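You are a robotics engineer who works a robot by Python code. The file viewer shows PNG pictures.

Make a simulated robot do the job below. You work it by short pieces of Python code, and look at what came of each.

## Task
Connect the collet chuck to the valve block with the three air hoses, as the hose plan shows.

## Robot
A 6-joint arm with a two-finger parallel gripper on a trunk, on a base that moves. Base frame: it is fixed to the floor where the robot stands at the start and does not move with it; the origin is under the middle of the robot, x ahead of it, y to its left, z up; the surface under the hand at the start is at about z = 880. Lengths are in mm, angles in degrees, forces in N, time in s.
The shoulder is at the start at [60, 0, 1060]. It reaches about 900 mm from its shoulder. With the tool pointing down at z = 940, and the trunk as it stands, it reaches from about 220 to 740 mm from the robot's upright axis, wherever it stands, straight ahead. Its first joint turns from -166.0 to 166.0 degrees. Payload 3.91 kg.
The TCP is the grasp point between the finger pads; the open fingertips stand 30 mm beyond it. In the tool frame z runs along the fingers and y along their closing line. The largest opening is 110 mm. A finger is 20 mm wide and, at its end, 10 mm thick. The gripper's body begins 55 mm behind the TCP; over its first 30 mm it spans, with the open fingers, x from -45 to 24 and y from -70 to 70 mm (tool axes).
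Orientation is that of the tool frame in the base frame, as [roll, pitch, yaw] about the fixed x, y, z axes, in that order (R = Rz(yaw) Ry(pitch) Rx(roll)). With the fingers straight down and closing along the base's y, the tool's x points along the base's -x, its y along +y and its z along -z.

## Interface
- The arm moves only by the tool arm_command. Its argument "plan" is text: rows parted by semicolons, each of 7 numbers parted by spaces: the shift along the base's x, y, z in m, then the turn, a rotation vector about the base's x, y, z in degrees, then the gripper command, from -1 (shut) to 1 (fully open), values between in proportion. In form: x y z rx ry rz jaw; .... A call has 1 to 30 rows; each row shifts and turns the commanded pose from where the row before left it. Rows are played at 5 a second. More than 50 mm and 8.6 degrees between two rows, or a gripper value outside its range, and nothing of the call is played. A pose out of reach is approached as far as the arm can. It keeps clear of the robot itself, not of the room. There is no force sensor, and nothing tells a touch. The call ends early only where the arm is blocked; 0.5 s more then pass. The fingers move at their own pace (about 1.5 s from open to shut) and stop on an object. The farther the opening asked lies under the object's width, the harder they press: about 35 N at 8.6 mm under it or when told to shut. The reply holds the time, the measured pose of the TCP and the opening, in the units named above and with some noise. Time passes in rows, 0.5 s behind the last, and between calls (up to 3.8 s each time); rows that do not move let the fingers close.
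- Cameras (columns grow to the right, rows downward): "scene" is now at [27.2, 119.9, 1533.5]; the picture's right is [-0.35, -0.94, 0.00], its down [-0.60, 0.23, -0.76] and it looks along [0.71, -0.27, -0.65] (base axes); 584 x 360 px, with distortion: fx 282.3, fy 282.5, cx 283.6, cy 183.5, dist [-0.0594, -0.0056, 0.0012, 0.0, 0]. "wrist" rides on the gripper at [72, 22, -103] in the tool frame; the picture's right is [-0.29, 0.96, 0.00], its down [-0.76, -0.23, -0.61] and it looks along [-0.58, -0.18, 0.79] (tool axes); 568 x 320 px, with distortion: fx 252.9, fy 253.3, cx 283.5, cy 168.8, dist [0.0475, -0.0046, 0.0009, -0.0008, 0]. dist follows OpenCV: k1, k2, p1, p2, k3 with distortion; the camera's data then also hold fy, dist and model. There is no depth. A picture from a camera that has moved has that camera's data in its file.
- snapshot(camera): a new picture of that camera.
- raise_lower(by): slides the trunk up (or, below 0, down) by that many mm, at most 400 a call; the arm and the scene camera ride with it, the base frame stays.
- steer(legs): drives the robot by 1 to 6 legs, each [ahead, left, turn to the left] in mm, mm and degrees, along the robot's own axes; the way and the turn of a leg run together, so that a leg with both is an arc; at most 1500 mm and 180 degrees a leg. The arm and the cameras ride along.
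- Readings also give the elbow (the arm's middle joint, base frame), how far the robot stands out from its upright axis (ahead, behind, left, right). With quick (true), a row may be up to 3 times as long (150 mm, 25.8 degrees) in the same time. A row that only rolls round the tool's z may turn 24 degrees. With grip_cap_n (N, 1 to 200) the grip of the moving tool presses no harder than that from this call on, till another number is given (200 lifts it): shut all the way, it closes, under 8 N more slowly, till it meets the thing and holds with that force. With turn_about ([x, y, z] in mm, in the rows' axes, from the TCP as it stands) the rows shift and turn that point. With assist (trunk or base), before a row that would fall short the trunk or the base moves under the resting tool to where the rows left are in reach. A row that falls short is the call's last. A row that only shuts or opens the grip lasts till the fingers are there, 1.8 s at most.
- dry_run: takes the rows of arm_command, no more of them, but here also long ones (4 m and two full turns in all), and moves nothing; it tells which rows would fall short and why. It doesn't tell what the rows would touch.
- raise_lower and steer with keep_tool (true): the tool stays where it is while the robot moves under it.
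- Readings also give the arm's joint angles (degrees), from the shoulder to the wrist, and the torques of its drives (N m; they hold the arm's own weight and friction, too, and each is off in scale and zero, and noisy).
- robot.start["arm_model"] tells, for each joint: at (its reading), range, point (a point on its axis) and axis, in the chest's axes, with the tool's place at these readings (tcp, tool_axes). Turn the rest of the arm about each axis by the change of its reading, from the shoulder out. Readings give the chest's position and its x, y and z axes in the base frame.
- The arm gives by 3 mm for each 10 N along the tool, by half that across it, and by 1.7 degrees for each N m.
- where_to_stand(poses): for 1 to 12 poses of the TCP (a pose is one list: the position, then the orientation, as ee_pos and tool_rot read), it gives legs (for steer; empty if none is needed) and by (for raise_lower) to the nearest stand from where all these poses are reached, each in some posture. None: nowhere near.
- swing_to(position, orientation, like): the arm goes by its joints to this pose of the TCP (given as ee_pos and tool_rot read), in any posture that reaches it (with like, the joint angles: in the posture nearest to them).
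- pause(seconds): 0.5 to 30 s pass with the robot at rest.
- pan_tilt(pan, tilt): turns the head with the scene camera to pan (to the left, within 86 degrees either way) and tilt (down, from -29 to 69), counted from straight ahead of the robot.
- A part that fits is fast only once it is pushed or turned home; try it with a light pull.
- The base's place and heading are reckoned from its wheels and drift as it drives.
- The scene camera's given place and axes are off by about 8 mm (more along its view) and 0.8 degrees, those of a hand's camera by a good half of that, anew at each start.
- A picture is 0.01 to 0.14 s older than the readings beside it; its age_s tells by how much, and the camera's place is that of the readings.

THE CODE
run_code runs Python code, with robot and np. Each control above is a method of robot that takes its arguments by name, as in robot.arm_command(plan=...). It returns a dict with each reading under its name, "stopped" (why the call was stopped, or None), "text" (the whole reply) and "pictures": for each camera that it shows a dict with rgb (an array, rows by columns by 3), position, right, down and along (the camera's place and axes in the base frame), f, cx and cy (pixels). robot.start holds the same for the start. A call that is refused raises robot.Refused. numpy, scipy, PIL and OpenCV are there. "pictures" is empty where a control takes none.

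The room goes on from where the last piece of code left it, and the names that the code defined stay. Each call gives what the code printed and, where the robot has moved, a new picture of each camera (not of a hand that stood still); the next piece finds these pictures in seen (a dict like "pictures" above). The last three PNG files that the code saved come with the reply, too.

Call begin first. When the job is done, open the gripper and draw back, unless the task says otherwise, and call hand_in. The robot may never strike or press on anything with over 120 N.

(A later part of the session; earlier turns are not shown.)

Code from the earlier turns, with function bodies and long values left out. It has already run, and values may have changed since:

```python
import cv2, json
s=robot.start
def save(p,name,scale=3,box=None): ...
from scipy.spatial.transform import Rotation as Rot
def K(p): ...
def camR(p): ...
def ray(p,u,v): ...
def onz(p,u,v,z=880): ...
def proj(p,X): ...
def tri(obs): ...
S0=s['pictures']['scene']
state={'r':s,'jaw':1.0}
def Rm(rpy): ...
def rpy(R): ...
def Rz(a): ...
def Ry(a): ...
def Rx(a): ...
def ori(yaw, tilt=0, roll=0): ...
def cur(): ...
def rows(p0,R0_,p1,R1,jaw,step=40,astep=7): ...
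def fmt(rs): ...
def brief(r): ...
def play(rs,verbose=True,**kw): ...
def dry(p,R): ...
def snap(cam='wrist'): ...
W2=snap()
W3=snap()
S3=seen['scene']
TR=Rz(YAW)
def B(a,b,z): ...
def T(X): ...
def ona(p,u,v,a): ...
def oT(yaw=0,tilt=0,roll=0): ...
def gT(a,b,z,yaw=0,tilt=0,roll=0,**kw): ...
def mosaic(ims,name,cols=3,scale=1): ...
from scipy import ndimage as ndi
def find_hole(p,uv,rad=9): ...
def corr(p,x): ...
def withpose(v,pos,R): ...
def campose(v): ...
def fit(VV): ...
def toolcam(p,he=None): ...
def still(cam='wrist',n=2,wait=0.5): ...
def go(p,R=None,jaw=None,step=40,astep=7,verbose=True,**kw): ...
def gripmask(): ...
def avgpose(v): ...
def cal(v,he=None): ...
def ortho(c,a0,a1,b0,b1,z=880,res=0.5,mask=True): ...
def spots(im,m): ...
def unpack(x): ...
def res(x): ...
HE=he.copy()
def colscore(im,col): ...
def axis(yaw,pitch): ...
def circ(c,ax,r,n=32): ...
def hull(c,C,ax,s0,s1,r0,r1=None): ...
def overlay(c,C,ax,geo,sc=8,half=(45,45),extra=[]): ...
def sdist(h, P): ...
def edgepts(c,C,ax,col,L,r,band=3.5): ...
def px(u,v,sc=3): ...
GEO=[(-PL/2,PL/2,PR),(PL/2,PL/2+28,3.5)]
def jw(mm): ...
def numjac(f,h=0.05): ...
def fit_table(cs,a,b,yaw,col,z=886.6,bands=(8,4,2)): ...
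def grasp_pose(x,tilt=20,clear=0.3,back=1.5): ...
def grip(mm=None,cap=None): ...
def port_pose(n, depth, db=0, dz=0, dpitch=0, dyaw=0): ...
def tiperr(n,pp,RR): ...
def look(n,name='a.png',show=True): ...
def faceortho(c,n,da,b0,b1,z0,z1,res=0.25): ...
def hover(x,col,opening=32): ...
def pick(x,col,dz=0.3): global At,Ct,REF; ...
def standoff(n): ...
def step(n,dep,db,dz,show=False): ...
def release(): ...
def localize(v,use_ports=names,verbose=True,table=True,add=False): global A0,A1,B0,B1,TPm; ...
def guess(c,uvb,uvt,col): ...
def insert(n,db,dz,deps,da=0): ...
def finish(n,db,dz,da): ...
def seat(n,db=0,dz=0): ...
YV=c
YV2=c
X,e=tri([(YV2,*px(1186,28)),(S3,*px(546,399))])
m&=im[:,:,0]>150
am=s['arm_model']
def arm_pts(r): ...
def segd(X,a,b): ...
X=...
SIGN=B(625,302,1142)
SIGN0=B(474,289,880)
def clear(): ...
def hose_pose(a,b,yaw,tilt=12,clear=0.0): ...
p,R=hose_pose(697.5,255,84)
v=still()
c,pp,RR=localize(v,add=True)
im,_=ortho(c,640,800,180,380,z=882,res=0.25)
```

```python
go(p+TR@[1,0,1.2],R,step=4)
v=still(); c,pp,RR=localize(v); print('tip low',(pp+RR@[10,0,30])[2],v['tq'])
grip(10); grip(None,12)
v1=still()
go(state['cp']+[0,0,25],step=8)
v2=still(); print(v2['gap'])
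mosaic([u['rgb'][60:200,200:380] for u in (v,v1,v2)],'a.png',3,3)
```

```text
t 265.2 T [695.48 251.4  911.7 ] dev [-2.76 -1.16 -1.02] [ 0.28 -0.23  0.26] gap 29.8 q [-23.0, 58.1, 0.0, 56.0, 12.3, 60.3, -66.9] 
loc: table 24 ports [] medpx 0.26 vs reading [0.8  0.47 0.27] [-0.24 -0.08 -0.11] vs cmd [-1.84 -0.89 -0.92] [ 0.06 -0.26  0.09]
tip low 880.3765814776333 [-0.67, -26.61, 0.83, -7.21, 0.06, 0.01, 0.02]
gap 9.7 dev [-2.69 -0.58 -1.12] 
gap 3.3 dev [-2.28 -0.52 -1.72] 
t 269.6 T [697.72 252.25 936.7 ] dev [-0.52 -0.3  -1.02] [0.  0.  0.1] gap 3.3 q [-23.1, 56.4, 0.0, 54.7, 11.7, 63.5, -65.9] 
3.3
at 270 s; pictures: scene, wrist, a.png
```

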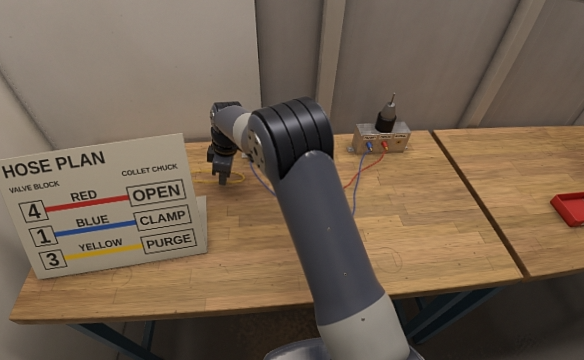

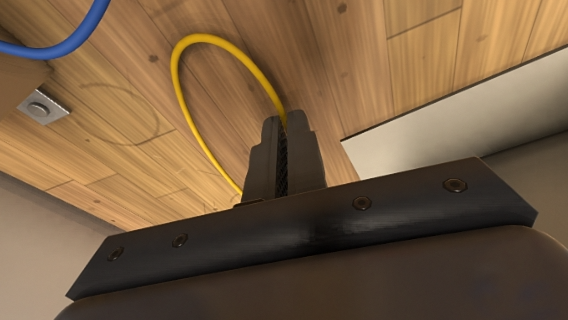

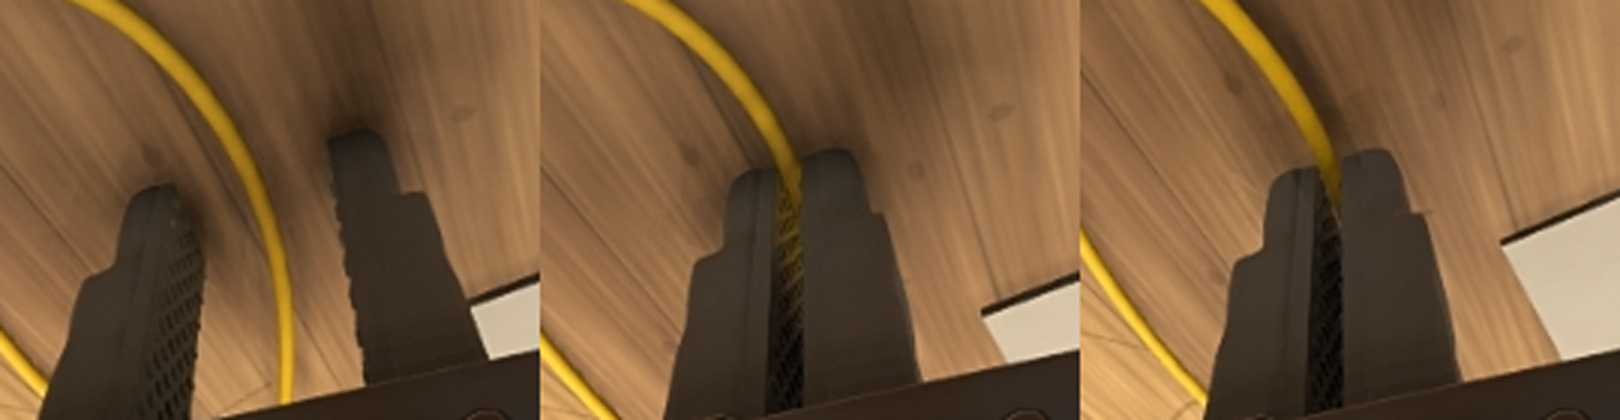

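```python
gT(690,235,980,84,12,step=12)
gT(660,130,985,82,12,step=12)
v1=still()
gT(630,15,975,80,12,step=12)
v2=still(); print(v2['gap'])
mosaic([v1,v2],'a.png',2,1.5)
save(snap('scene'),'b.png',4,(150,100,450,280))
```

```text
t 271.3 T [689.01 234.56 978.5 ] dev [-0.99 -0.44 -1.5 ] [0.  0.  0.1] gap 3.3 q [-21.8, 51.2, 0.0, 56.6, 11.6, 67.0, -66.5] 
t 273.7 T [658.07 130.44 985.1 ] dev [-1.93  0.44  0.1 ] [-0.09  0.11  0.02] gap 3.3 q [-12.2, 41.8, 0.0, 72.5, 12.7, 62.2, -75.6] 
t 276.7 T [626.96  13.82 974.9 ] dev [-3.04 -1.18 -0.1 ] [ 0.05 -0.31  0.04] gap 3.3 q [0.8, 36.8, 0.0, 83.2, 14.0, 58.5, -88.3] 
3.3
at 277 s; pictures: scene, wrist, a.png, b.png
```

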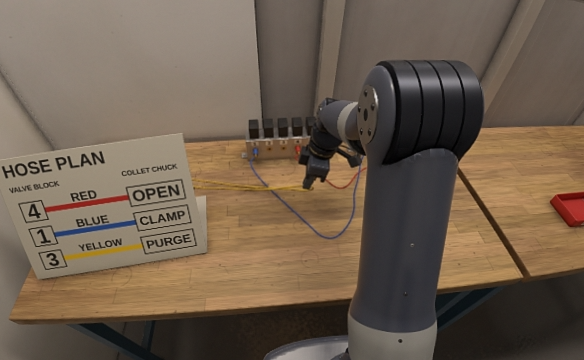

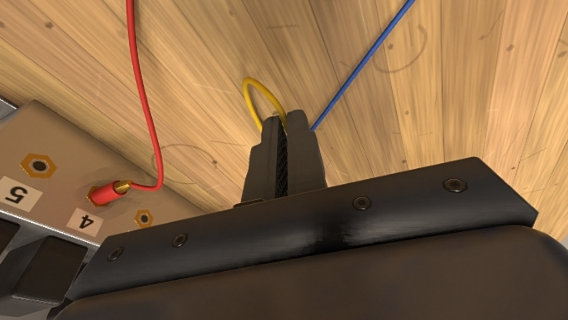

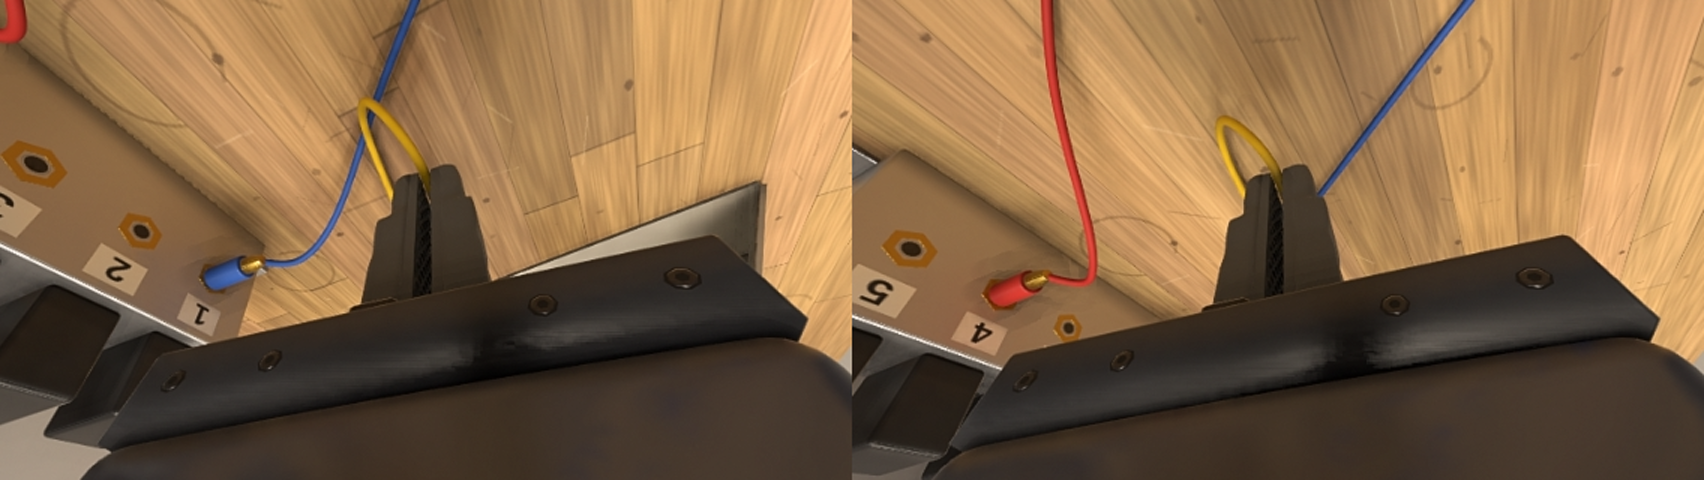

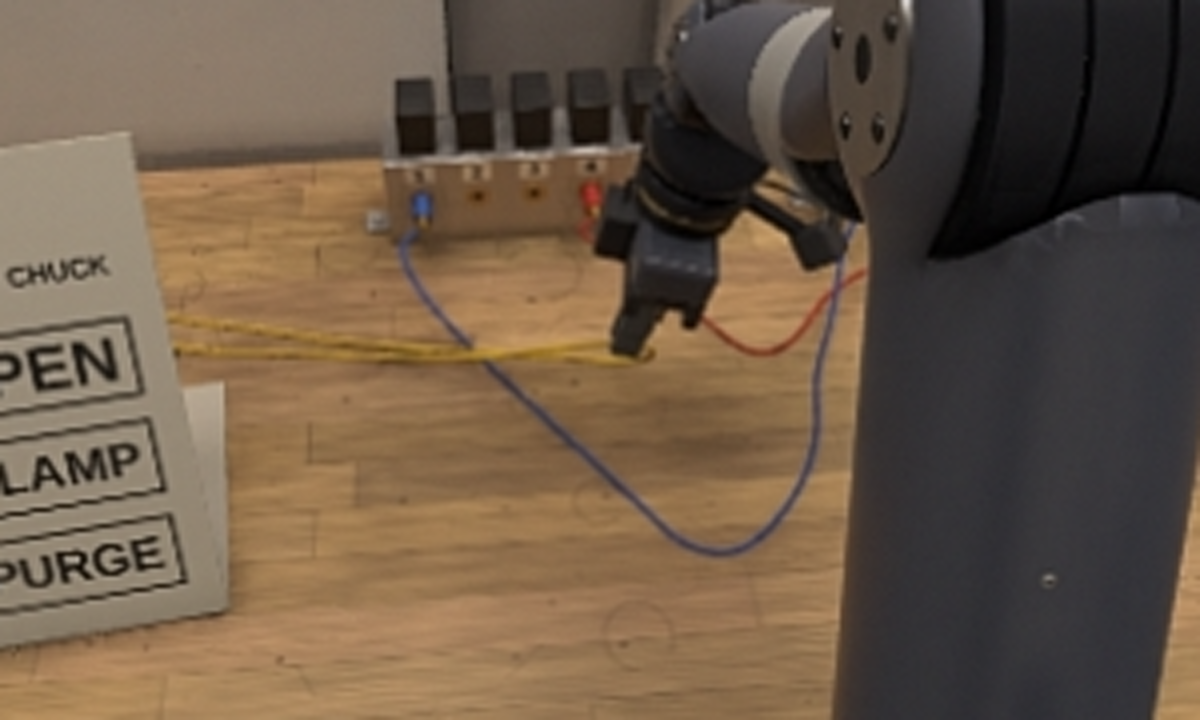

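```python
gT(600,-130,965,78,12,step=12)
ps=still('scene',3)
save(ps,'b.png',4,(150,100,450,280))
```

```text
t 280.7 T [ 598.6 -130.9  963.9] dev [-1.4 -0.9 -1.1] [ 0.16 -0.23  0.36] gap 3.3 q [18.8, 37.2, 0.0, 84.8, 14.0, 60.1, -104.4]
at 281 s; pictures: scene, wrist, b.png
```

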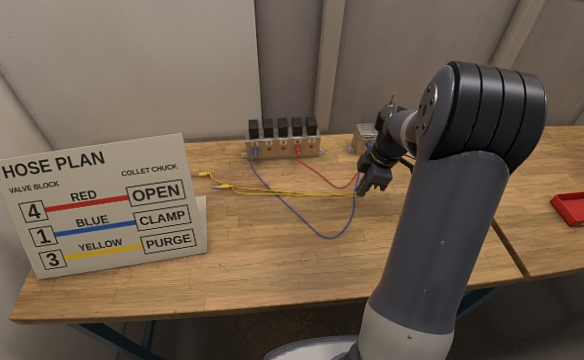

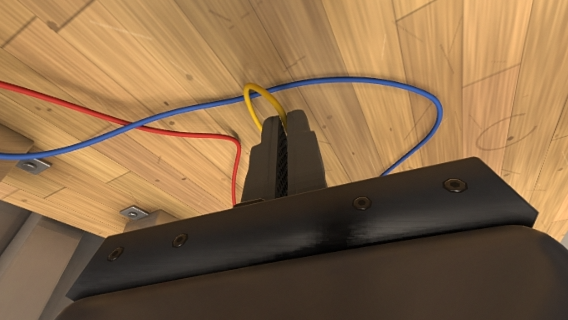

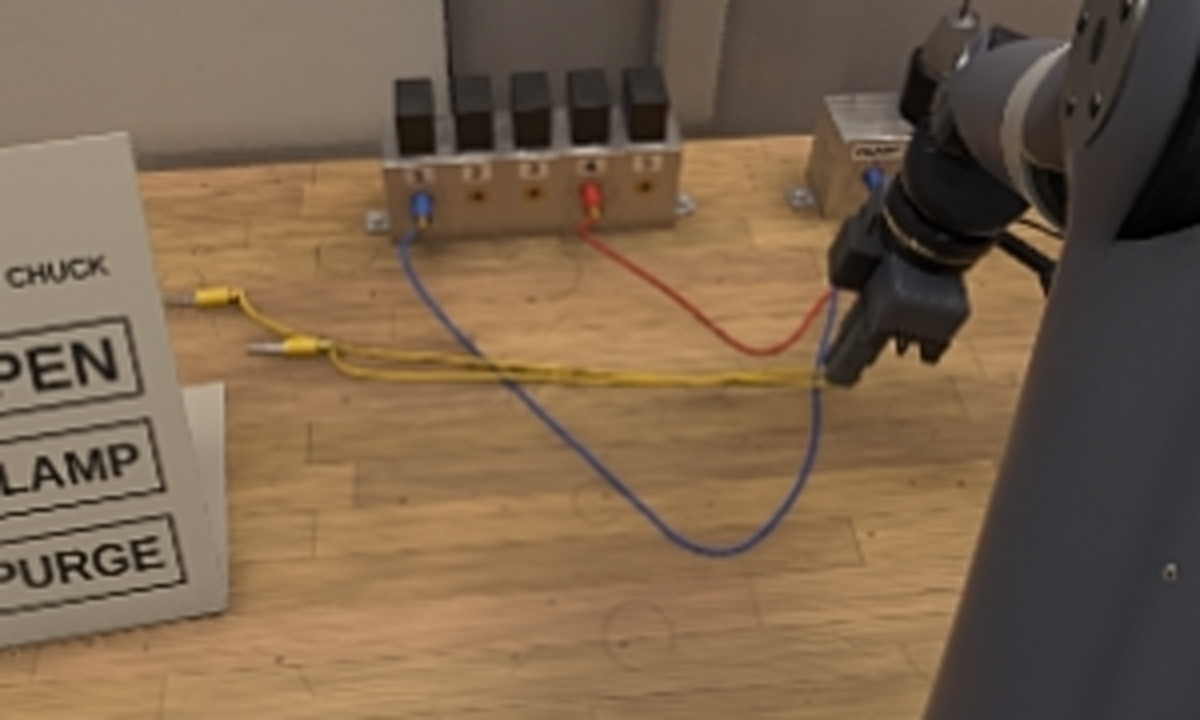

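```python
gT(594,-158,950,78,12,step=10)
gT(592,-165,922,78,12,step=8)
grip(30,200)
gT(592,-165,1000,78,12,step=15)
gT(690,120,1040,80,12,jaw=jw(80))
gT(720,235,1010,85,15,step=25); clear()
v=still(); c,pp,RR=localize(v,add=True); save(c,'a.png',3)
```

```text
t 282.4 T [ 594.13 -159.72  948.8 ] dev [ 0.13 -1.72 -1.2 ] [ 0.16 -0.23  0.36] gap 3.3 q [22.4, 39.2, 0.0, 84.6, 14.1, 59.1, -108.4] 
t 283.5 T [ 591.93 -164.48  920.1 ] dev [-0.07  0.52 -1.9 ] [ 0.16 -0.23  0.36] gap 3.3 q [23.2, 42.1, 0.0, 85.3, 14.6, 55.6, -110.2] 
gap 30.4 dev [-0.33  0.63 -2.3 ] 
t 286.1 T [ 591.62 -165.27  999.6 ] dev [-0.38 -0.27 -0.4 ] [ 0.06 -0.21  0.36] gap 30.4 q [23.2, 34.7, 0.0, 81.6, 13.0, 66.5, -107.1] 
t 288.8 T [ 687.69  121.09 1039.2 ] dev [-2.31  1.09 -0.8 ] [ 0.38 -0.17  0.18] gap 80.0 q [-10.5, 41.9, 0.0, 62.3, 12.2, 71.7, -73.1] 
t 290.2 T [ 717.93  235.92 1007.8 ] dev [-2.07  0.92 -2.2 ] [ 0.21  0.08 -0.27] gap 80.0 q [-19.9, 53.5, 0.0, 47.6, 14.4, 73.0, -68.6] 
elbow [ 408.67   73.59 1302.15] wrist [ 713.45  182.92 1207.58] forearm-sign 159 hand-sign 133
loc: table 7 ports [] medpx 0.16 vs reading [-0.01  0.22 -0.2 ] [-0.04 -0.05  0.01] vs cmd [-1.59  0.16 -1.98] [ 0.29  0.04 -0.32]
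added 8
at 291 s; pictures: scene, wrist, a.png
```

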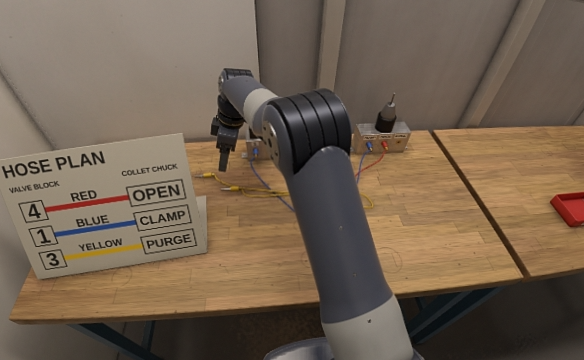

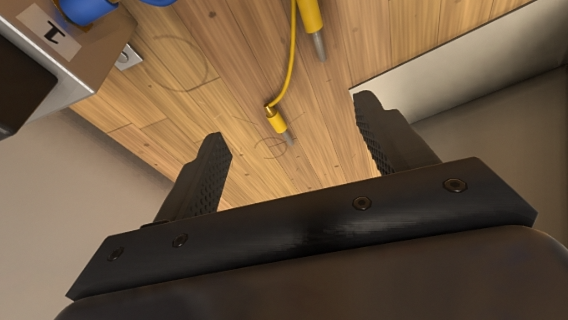

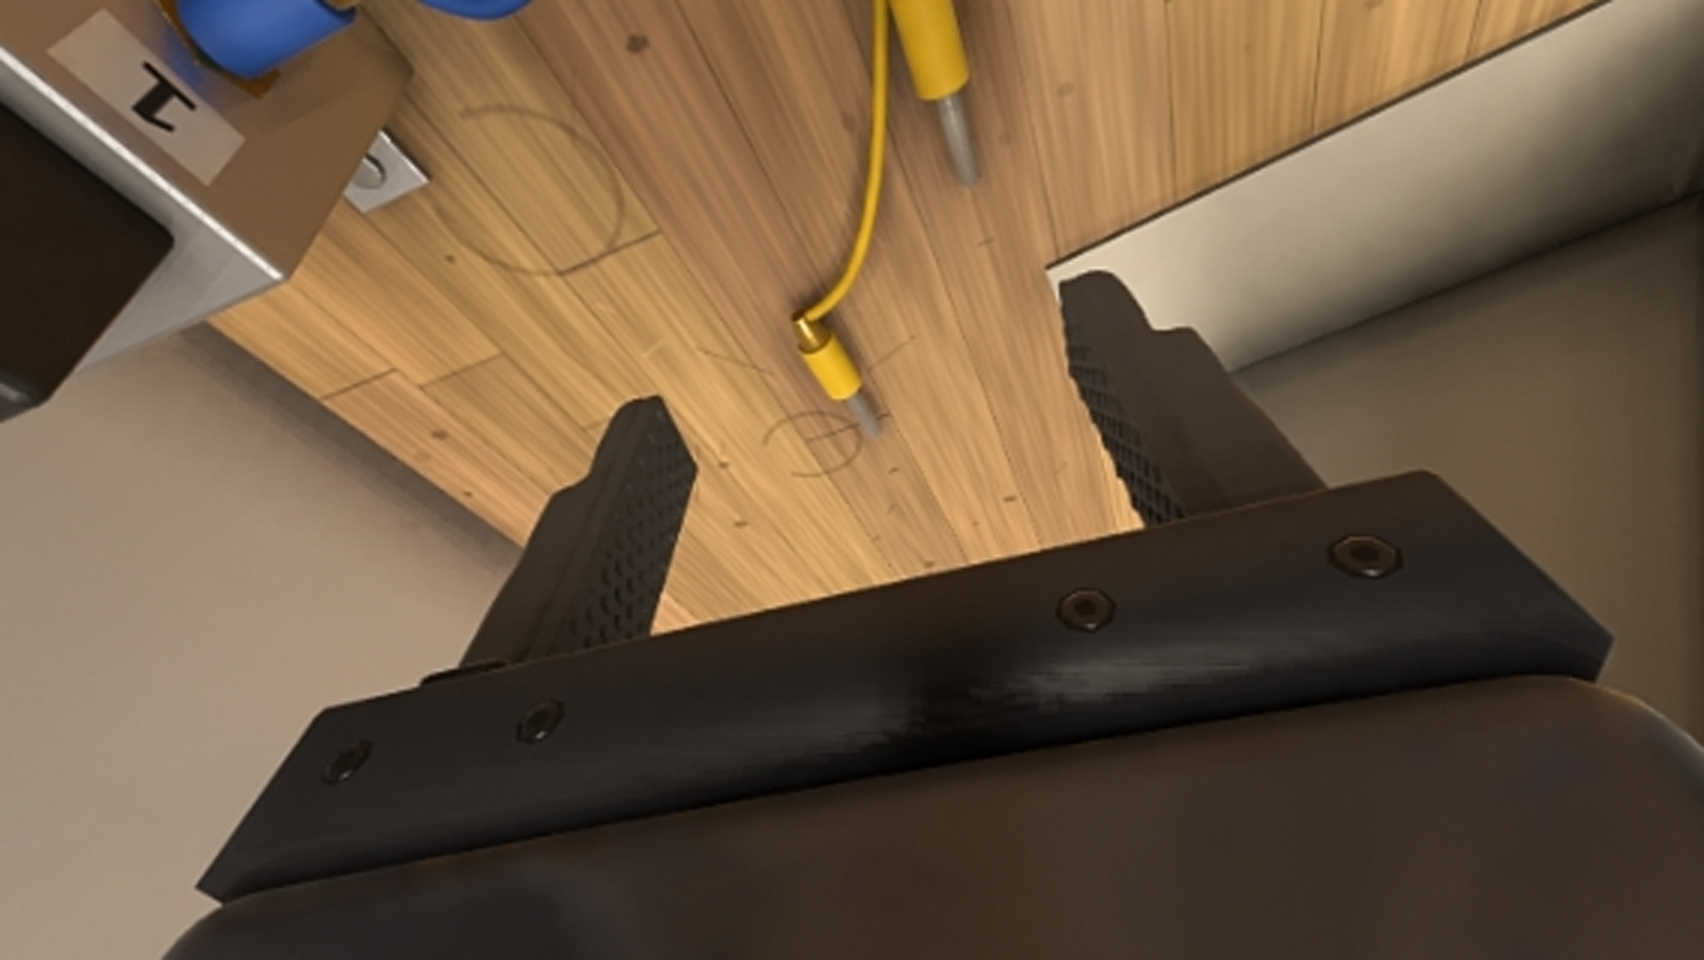

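```python
print(c['rgb'][123,277],c['rgb'][15,310],c['rgb'][150,320],c['rgb'][60,260],c['rgb'][111,270])
def colscore(im,col):
    f=im.astype(float)+3; r,g,b=f[...,0],f[...,1],f[...,2]
    if col=='red': return (0.52-g/r)/0.1
    if col=='blue': return (b/r-1.0)/0.4
    if col=='yellow': return np.minimum((0.40-b/g)/0.12,(g/r-0.6)/0.1)
y2=guess(c,(832,368),(872,432),'yellow'); cy=c
gT(700,170,1020,85,10,step=25)
v=still(); c,pp,RR=localize(v,add=True); save(c,'a.png',3)
im,_=ortho(c,620,820,80,400,z=884,res=0.25); save(im,'b.png',1)
save(overlay(cy,B(y2[0],y2[1],886.6),TR@axis(y2[2],0),GEO,8,(40,40)),'c.png',1)
```

```text
[245 192  52] [209 160  44] [202 153 100] [152 110  74] [226 182  94]
[750.09 314.34 886.6 ] 92.16076690152359
plug [749.46 310.87  93.16] res 0.12277025849562051 63
t 291.9 T [ 696.67  170.25 1018.3 ] dev [-3.33  0.25 -1.7 ] [ 0.37 -0.33  0.15] gap 80.0 q [-15.8, 47.0, 0.0, 56.8, 10.1, 72.4, -72.3] 
loc: table 26 ports ['2'] medpx 0.09 vs reading [ 0.5  -0.2   0.41] [-0.15  0.   -0.08] vs cmd [-1.83  0.15 -1.14] [ 0.25 -0.34  0.12]
added 15
at 292 s; pictures: scene, wrist, a.png, b.png, c.png
```

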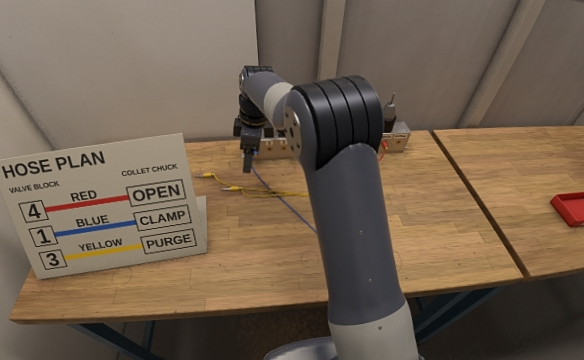

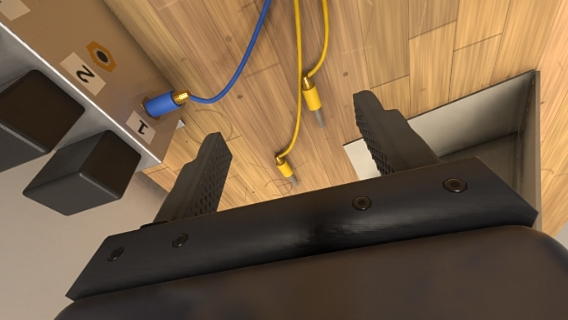

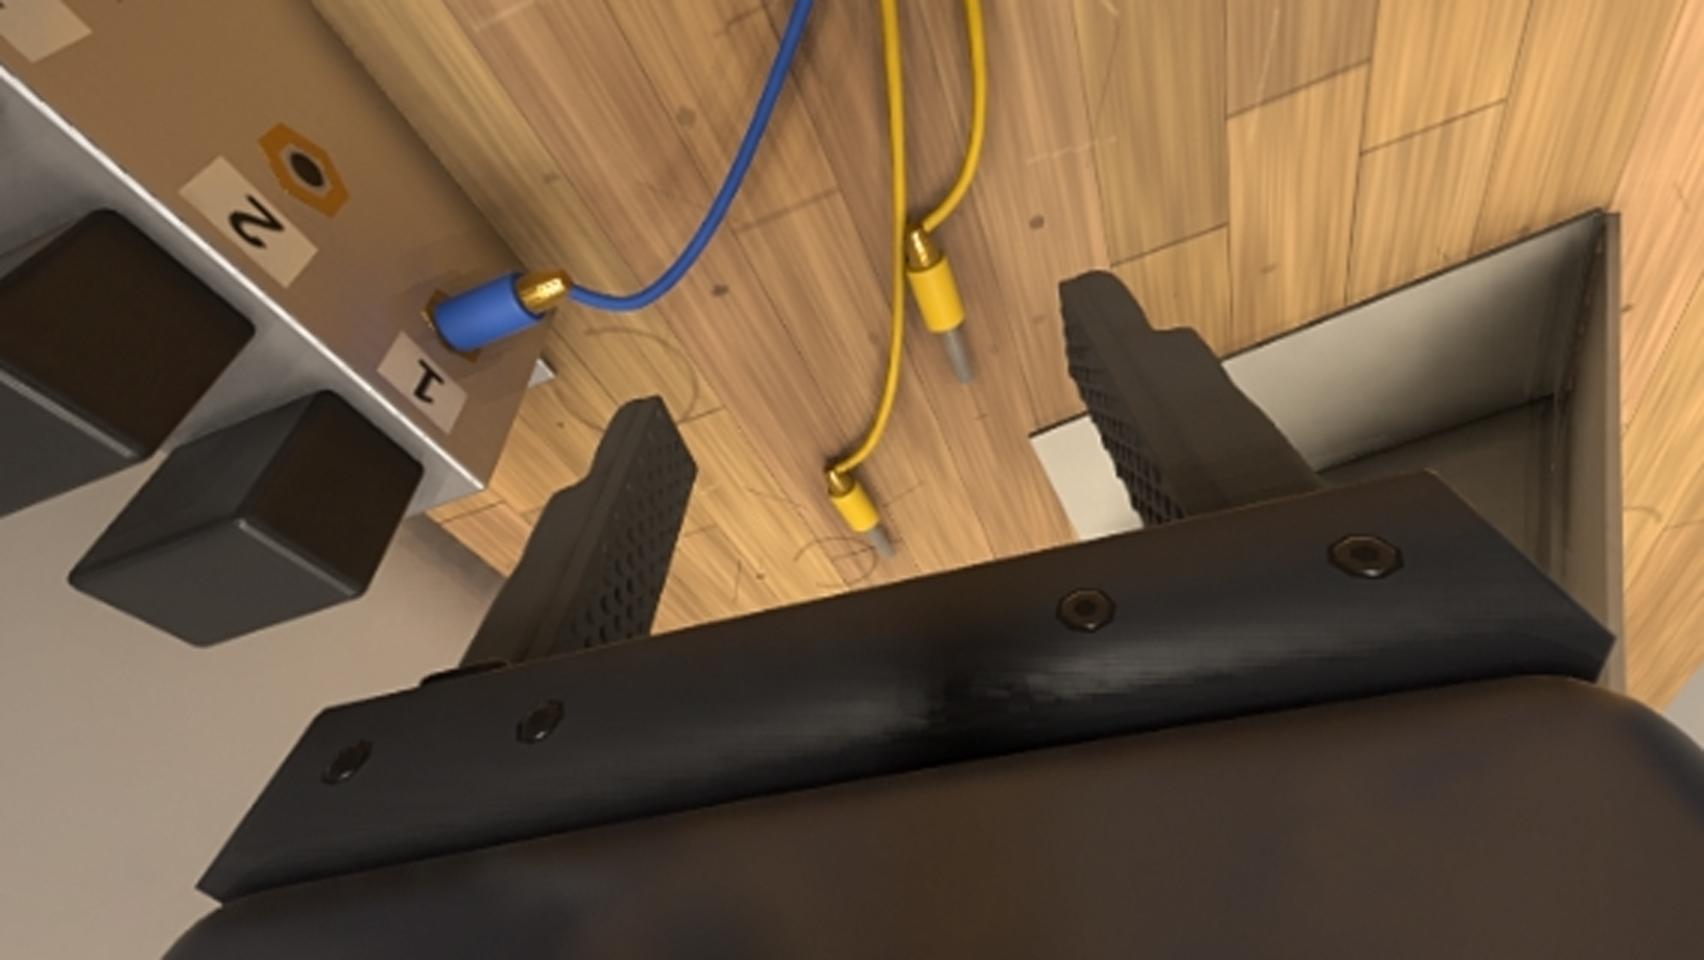

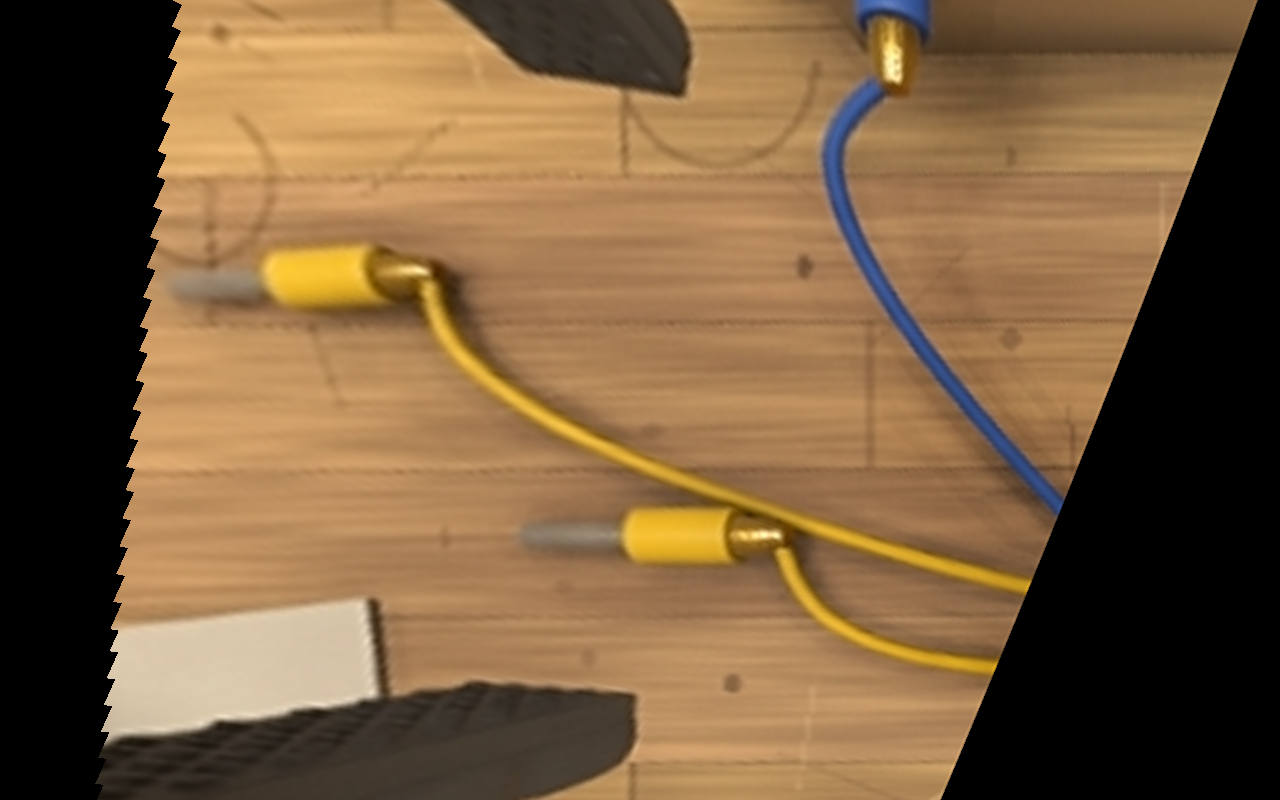

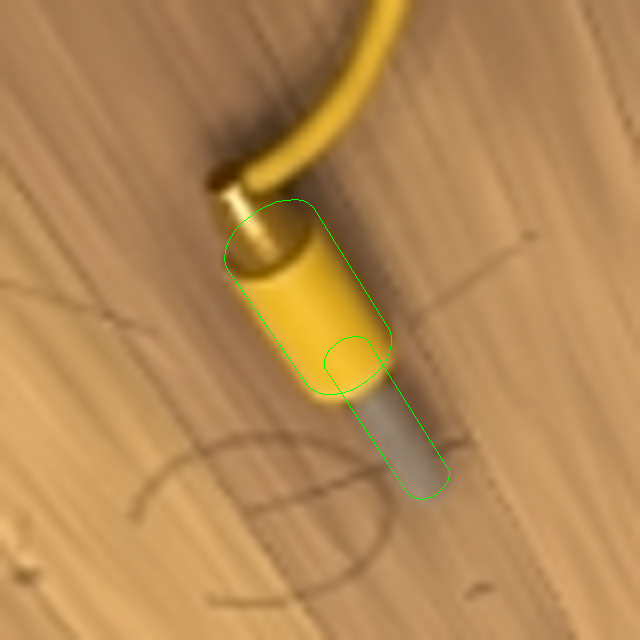

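```python
def colscore(im,col):
    f=im.astype(float)+3; r,g,b=f[...,0],f[...,1],f[...,2]
    if col=='red': return (0.52-g/r)/0.1
    if col=='blue': return (b/r-1.0)/0.4
    if col=='yellow': return np.minimum((0.47-b/g)/0.12,(g/r-0.6)/0.1)
y2=fit_table([cy],*y2,'yellow')
y1=guess(c,(936,295),(964,378),'yellow')
# re-zero the tracked command offset
state['cp']=state['cp']+TR@[-1.5,0,-1.2]
p,R=grasp_pose(y2); dry(p,R)
gT(735,260,1010,90,20,jaw=jw(32),step=25); clear()
x,o=hover(y2,'yellow'); clear()
```

```text
plug [749.62 312.33  92.39] res 0.47476859921698633 66
[686.19 227.7  886.6 ] 89.28070739492999
plug [687.49 226.48 102.44] res 0.6737873571119053 63
every row is in reach
t 293.6 T [ 734.43  262.07 1009.1 ] dev [-0.57  2.07 -0.9 ] [-0.1  -0.09 -0.23] gap 32.0 q [-20.0, 57.7, 0.0, 40.4, 19.4, 75.6, -73.8] 
elbow [ 424.37   79.75 1281.46] wrist [ 733.18  191.15 1203.97] forearm-sign 158 hand-sign 136
t 294.4 T [748.09 301.16 967.5 ] dev [-1.98 -0.42  0.49] [ 0.31 -0.36 -0.32] gap 32.0 q [-22.8, 66.1, 0.0, 31.5, 19.4, 75.5, -73.4] 
t 295.4 T [750.25 301.44 926.8 ] dev [ 0.19 -0.14 -0.21] [ 0.31 -0.36 -0.32] gap 32.0 q [-22.7, 68.7, 0.0, 33.3, 19.9, 71.4, -75.0] 
loc: table 7 ports [] medpx 0.27 vs reading [-1.05  0.12 -0.02] [-0.05 -0.12 -0.02] vs cmd [-0.36 -0.73  0.16] [ 0.26 -0.42 -0.23]
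plug [749.51 311.84  93.49] res 0.35143358597815677 123
elbow [ 453.43  106.79 1221.02] wrist [ 751.05  230.32 1121.34] forearm-sign 115 hand-sign 146
at 296 s; pictures: scene, wrist, a.png
```

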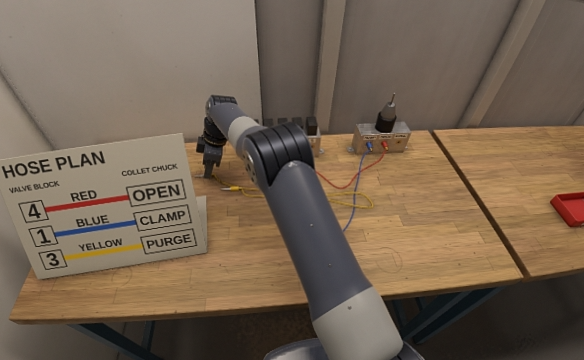

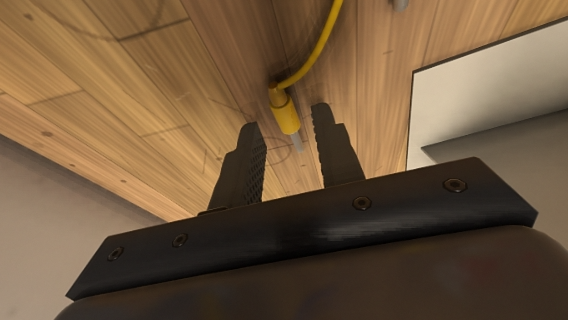

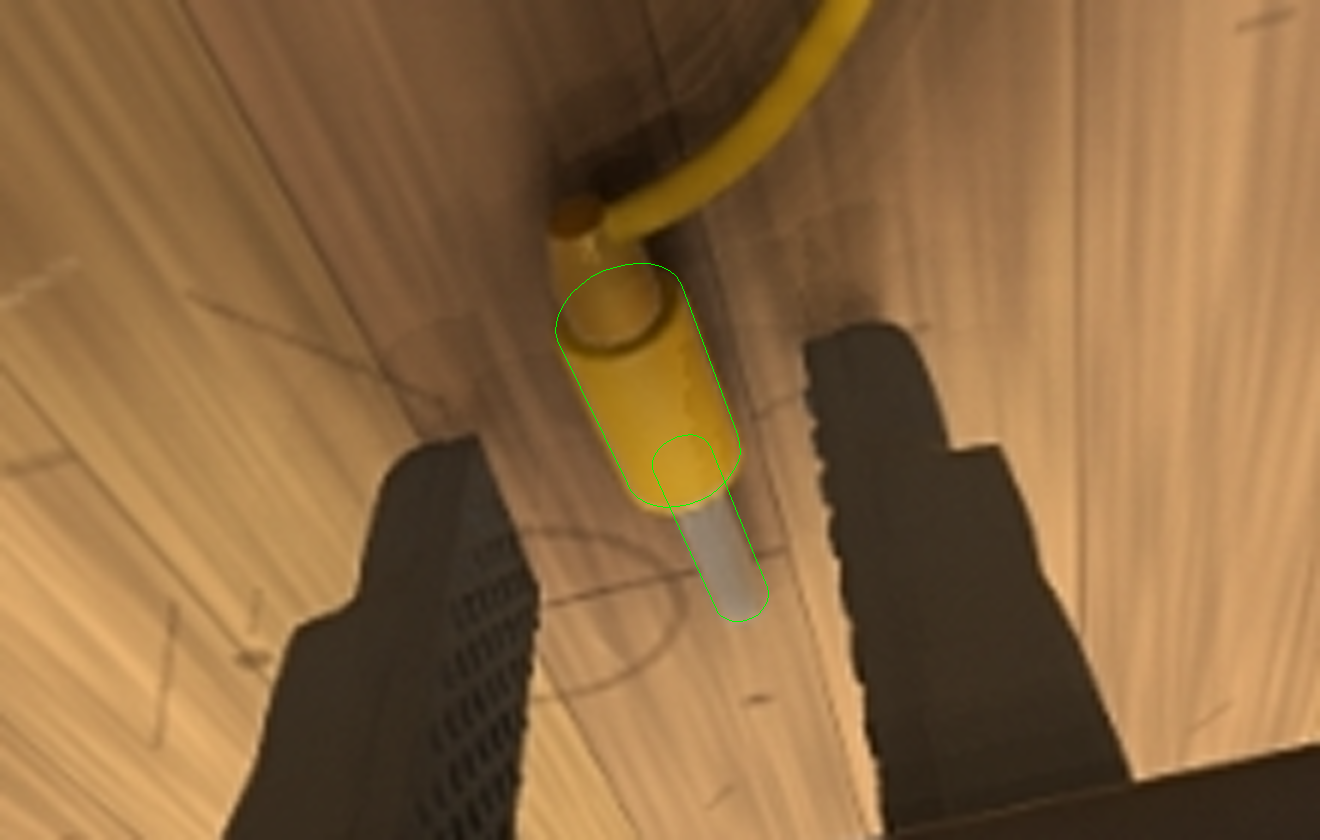

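```python
def edgepts(c,C,ax,col,L,r,band=3.5):
    h=hull(c,C,ax,-L/2,L/2,r)
    u0,v0=np.maximum(h.min(0)-10,0).astype(int); u1,v1=(h.max(0)+10).astype(int)
    sub=cv2.resize(c['rgb'][v0:v1,u0:u1],None,fx=4,fy=4,interpolation=cv2.INTER_CUBIC)
    m=(colscore(sub,col)>0).astype(np.uint8)
    cs,_=cv2.findContours(m,cv2.RETR_EXTERNAL,cv2.CHAIN_APPROX_NONE)
    P=np.vstack([x[:,0,:] for x in cs]).astype(float); P=(P+0.5)/4-0.5+[u0,v0]
    P=P[abs(sdist(h,P))<band]
    P=P[sdist(hull(c,C,ax,-L/2-15,-L/2+(1 if col=='yellow' else 0),11 if col=='yellow' else 5.5),P)<-1.0]
    return P[::3]
v=still(); c2,pp,RR=localize(v)
x=fit_table([c2],*x,'yellow'); y1=fit_table([c],686.2,227.7,89.3,'yellow',bands=(4,2))
x[1]+=0.4
pick(x,'yellow',dz=0.1); clear()
```

```text
loc: table 7 ports [] medpx 0.27 vs reading [-1.06  0.13 -0.01] [-0.05 -0.12 -0.02] vs cmd [-0.37 -0.72  0.17] [ 0.25 -0.41 -0.23]
plug [749.48 312.06  93.56] res 0.2696753073587388 81
plug [686.19 226.42  91.6 ] res 0.473300132764507 56
t 297.6 T [750.4  300.85 912.2 ] dev [ 0.25 -0.88  0.09] [ 0.21 -0.17  0.17] gap 32.0 q [-22.7, 70.4, 0.0, 32.4, 20.0, 71.4, -76.7] 
loc: table 7 ports [] medpx 0.37 vs reading [-0.87 -0.12 -0.24] [-0.01 -0.2  -0.08] vs cmd [-0.27 -0.65  0.25] [ 0.02 -0.28  0.14]
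plug [749.48 311.85  93.65] res 0.17667317777738845 70
gap 17.7 dev [ 0.03 -0.87 -0.01] 
gap 12.4 dev [ 0.66 -0.82 -0.31] 
loc: table 4 ports [] medpx 0.20 vs reading [-0.16  0.56 -0.94] [-0.01 -0.02  0.65] vs cmd [-0.01 -0.48 -1.15] [ 0.44 -0.01  0.93]
in tool [-1.44 -0.16 26.53] [-0.94 -0.01  0.35]
t 301.3 T [748.44 301.1  931.7 ] dev [-1.7  -0.64 -0.41] [ 0.51 -0.06  0.31] gap 12.4 q [-22.6, 69.1, 0.0, 31.8, 20.2, 73.2, -76.2] 
elbow [ 454.2   106.38 1219.87] wrist [ 753.9   230.16 1126.96] forearm-sign 116 hand-sign 148
at 302 s; pictures: scene, wrist, b.png
```

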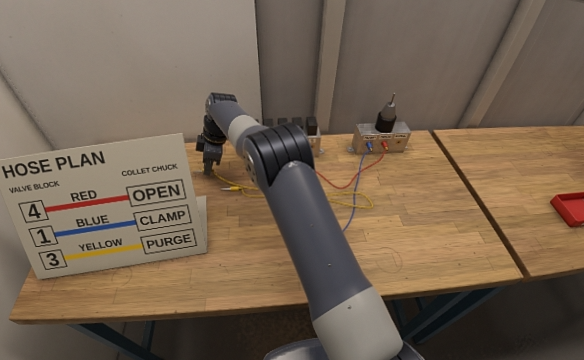

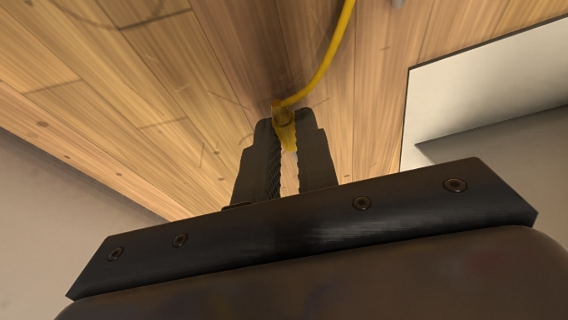

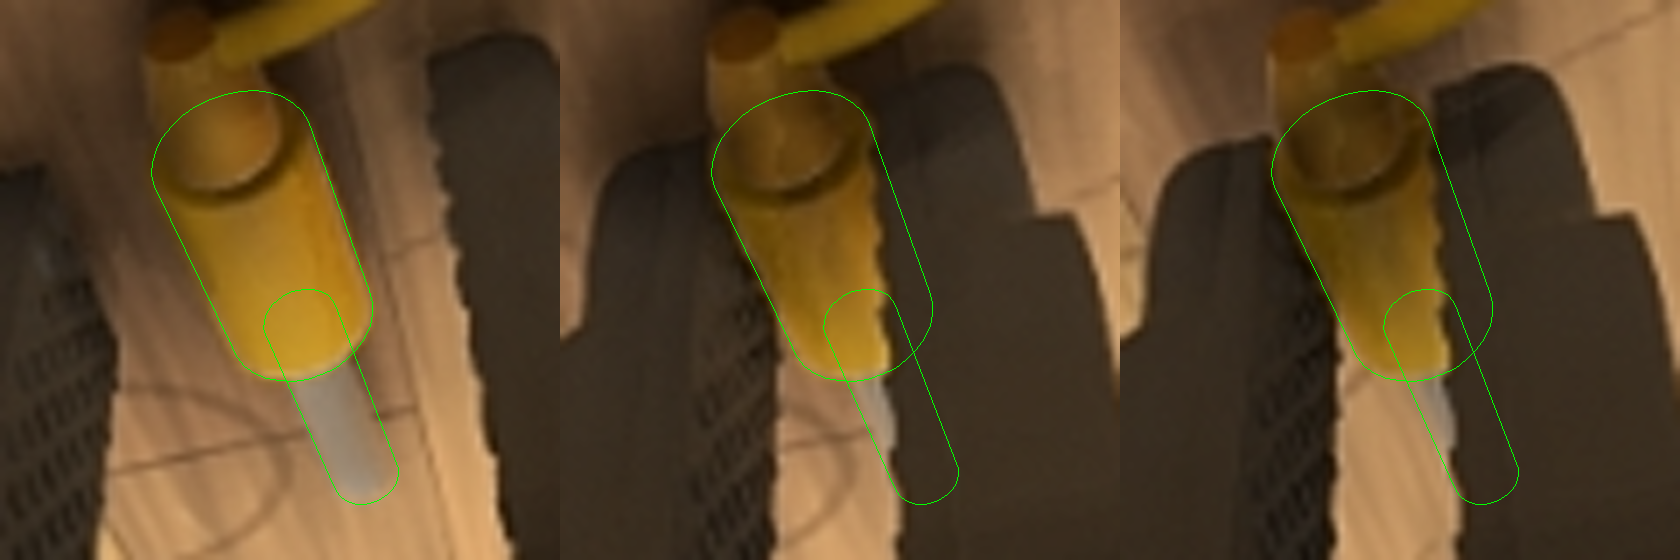

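```python
Ct=np.array([-1.35,0.15,27.4]); th=np.radians(20.1); At=np.array([-np.cos(th),0,np.sin(th)])
gT(735,265,1000,90,20,step=20); clear()
gT(690,150,1070,70,20,step=20)
gT(660,0,1110,35,20,step=20)
p1=snap('scene')
gT(660,-170,1080,10,20,step=20)
p2=snap('scene')
gT(680,-300,1020,0,20,step=20)
mosaic([p1['rgb'][100:280,150:480],p2['rgb'][100:280,150:480]],'c.png',2,2.5)
e=standoff('PURGE')
```

```text
t 303.0 T [ 735.82  265.18 1000.2 ] dev [0.82 0.18 0.2 ] [-0.1  -0.09  0.07] gap 12.4 q [-20.4, 58.8, 0.0, 39.8, 19.3, 75.0, -73.8] 
elbow [ 427.55   83.12 1275.73] wrist [ 734.91  196.46 1195.39] forearm-sign 151 hand-sign 137
t 305.0 T [ 689.2  150.7 1070.9] dev [-0.8  0.7  0.9] [ 0.06 -0.12  0.17] gap 12.4 q [-11.5, 38.5, 0.0, 63.6, 18.5, 67.9, -64.3] 
t 307.2 T [ 658.61    0.01 1112.  ] dev [-1.39  0.01  2.  ] [ 0.06 -0.08 -0.2 ] gap 12.4 q [2.4, 25.2, 0.0, 76.6, 13.6, 62.6, -42.0] 
t 310.1 T [ 658.24 -169.78 1081.1 ] dev [-1.76  0.22  1.1 ] [-0.28 -0.05  0.1 ] gap 12.4 q [19.7, 29.2, 0.0, 76.3, 11.4, 57.4, -34.7] 
t 312.3 T [ 679.39 -299.28 1020.9 ] dev [-0.61  0.72  0.9 ] [-0.19 -0.1  -0.07] gap 12.4 q [31.0, 42.8, 0.0, 65.5, 12.3, 54.8, -36.7] 
t 313.5 T [ 716.28 -312.9   955.5 ] dev [1.12 1.29 0.14] [-0.09  0.1  -0.33] gap 12.4 q [30.4, 53.2, 0.0, 58.8, 12.8, 51.1, -37.1] 
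t 314.8 T [ 749.2  -313.74  955.1 ] dev [-0.96  0.44 -0.26] [-0.28 -0.3   0.1 ] gap 12.4 q [28.8, 57.8, 0.0, 50.0, 12.0, 54.7, -34.9] 
loc: table 7 ports [] medpx 0.05 vs reading [-0.35  0.2  -0.12] [-0.02 -0.01 -0.03] vs cmd [-1.27  0.83  0.02] [-0.24 -0.43  0.13]
tip-port [-11.08   0.84   0.39] yaw 0.13 pitch 0.43
gap 12.4 tq [-0.55, -27.86, 0.86, -8.06, 0.06, -0.27, 0.03]
at 315 s; pictures: scene, wrist, c.png, a.png, b.png
```

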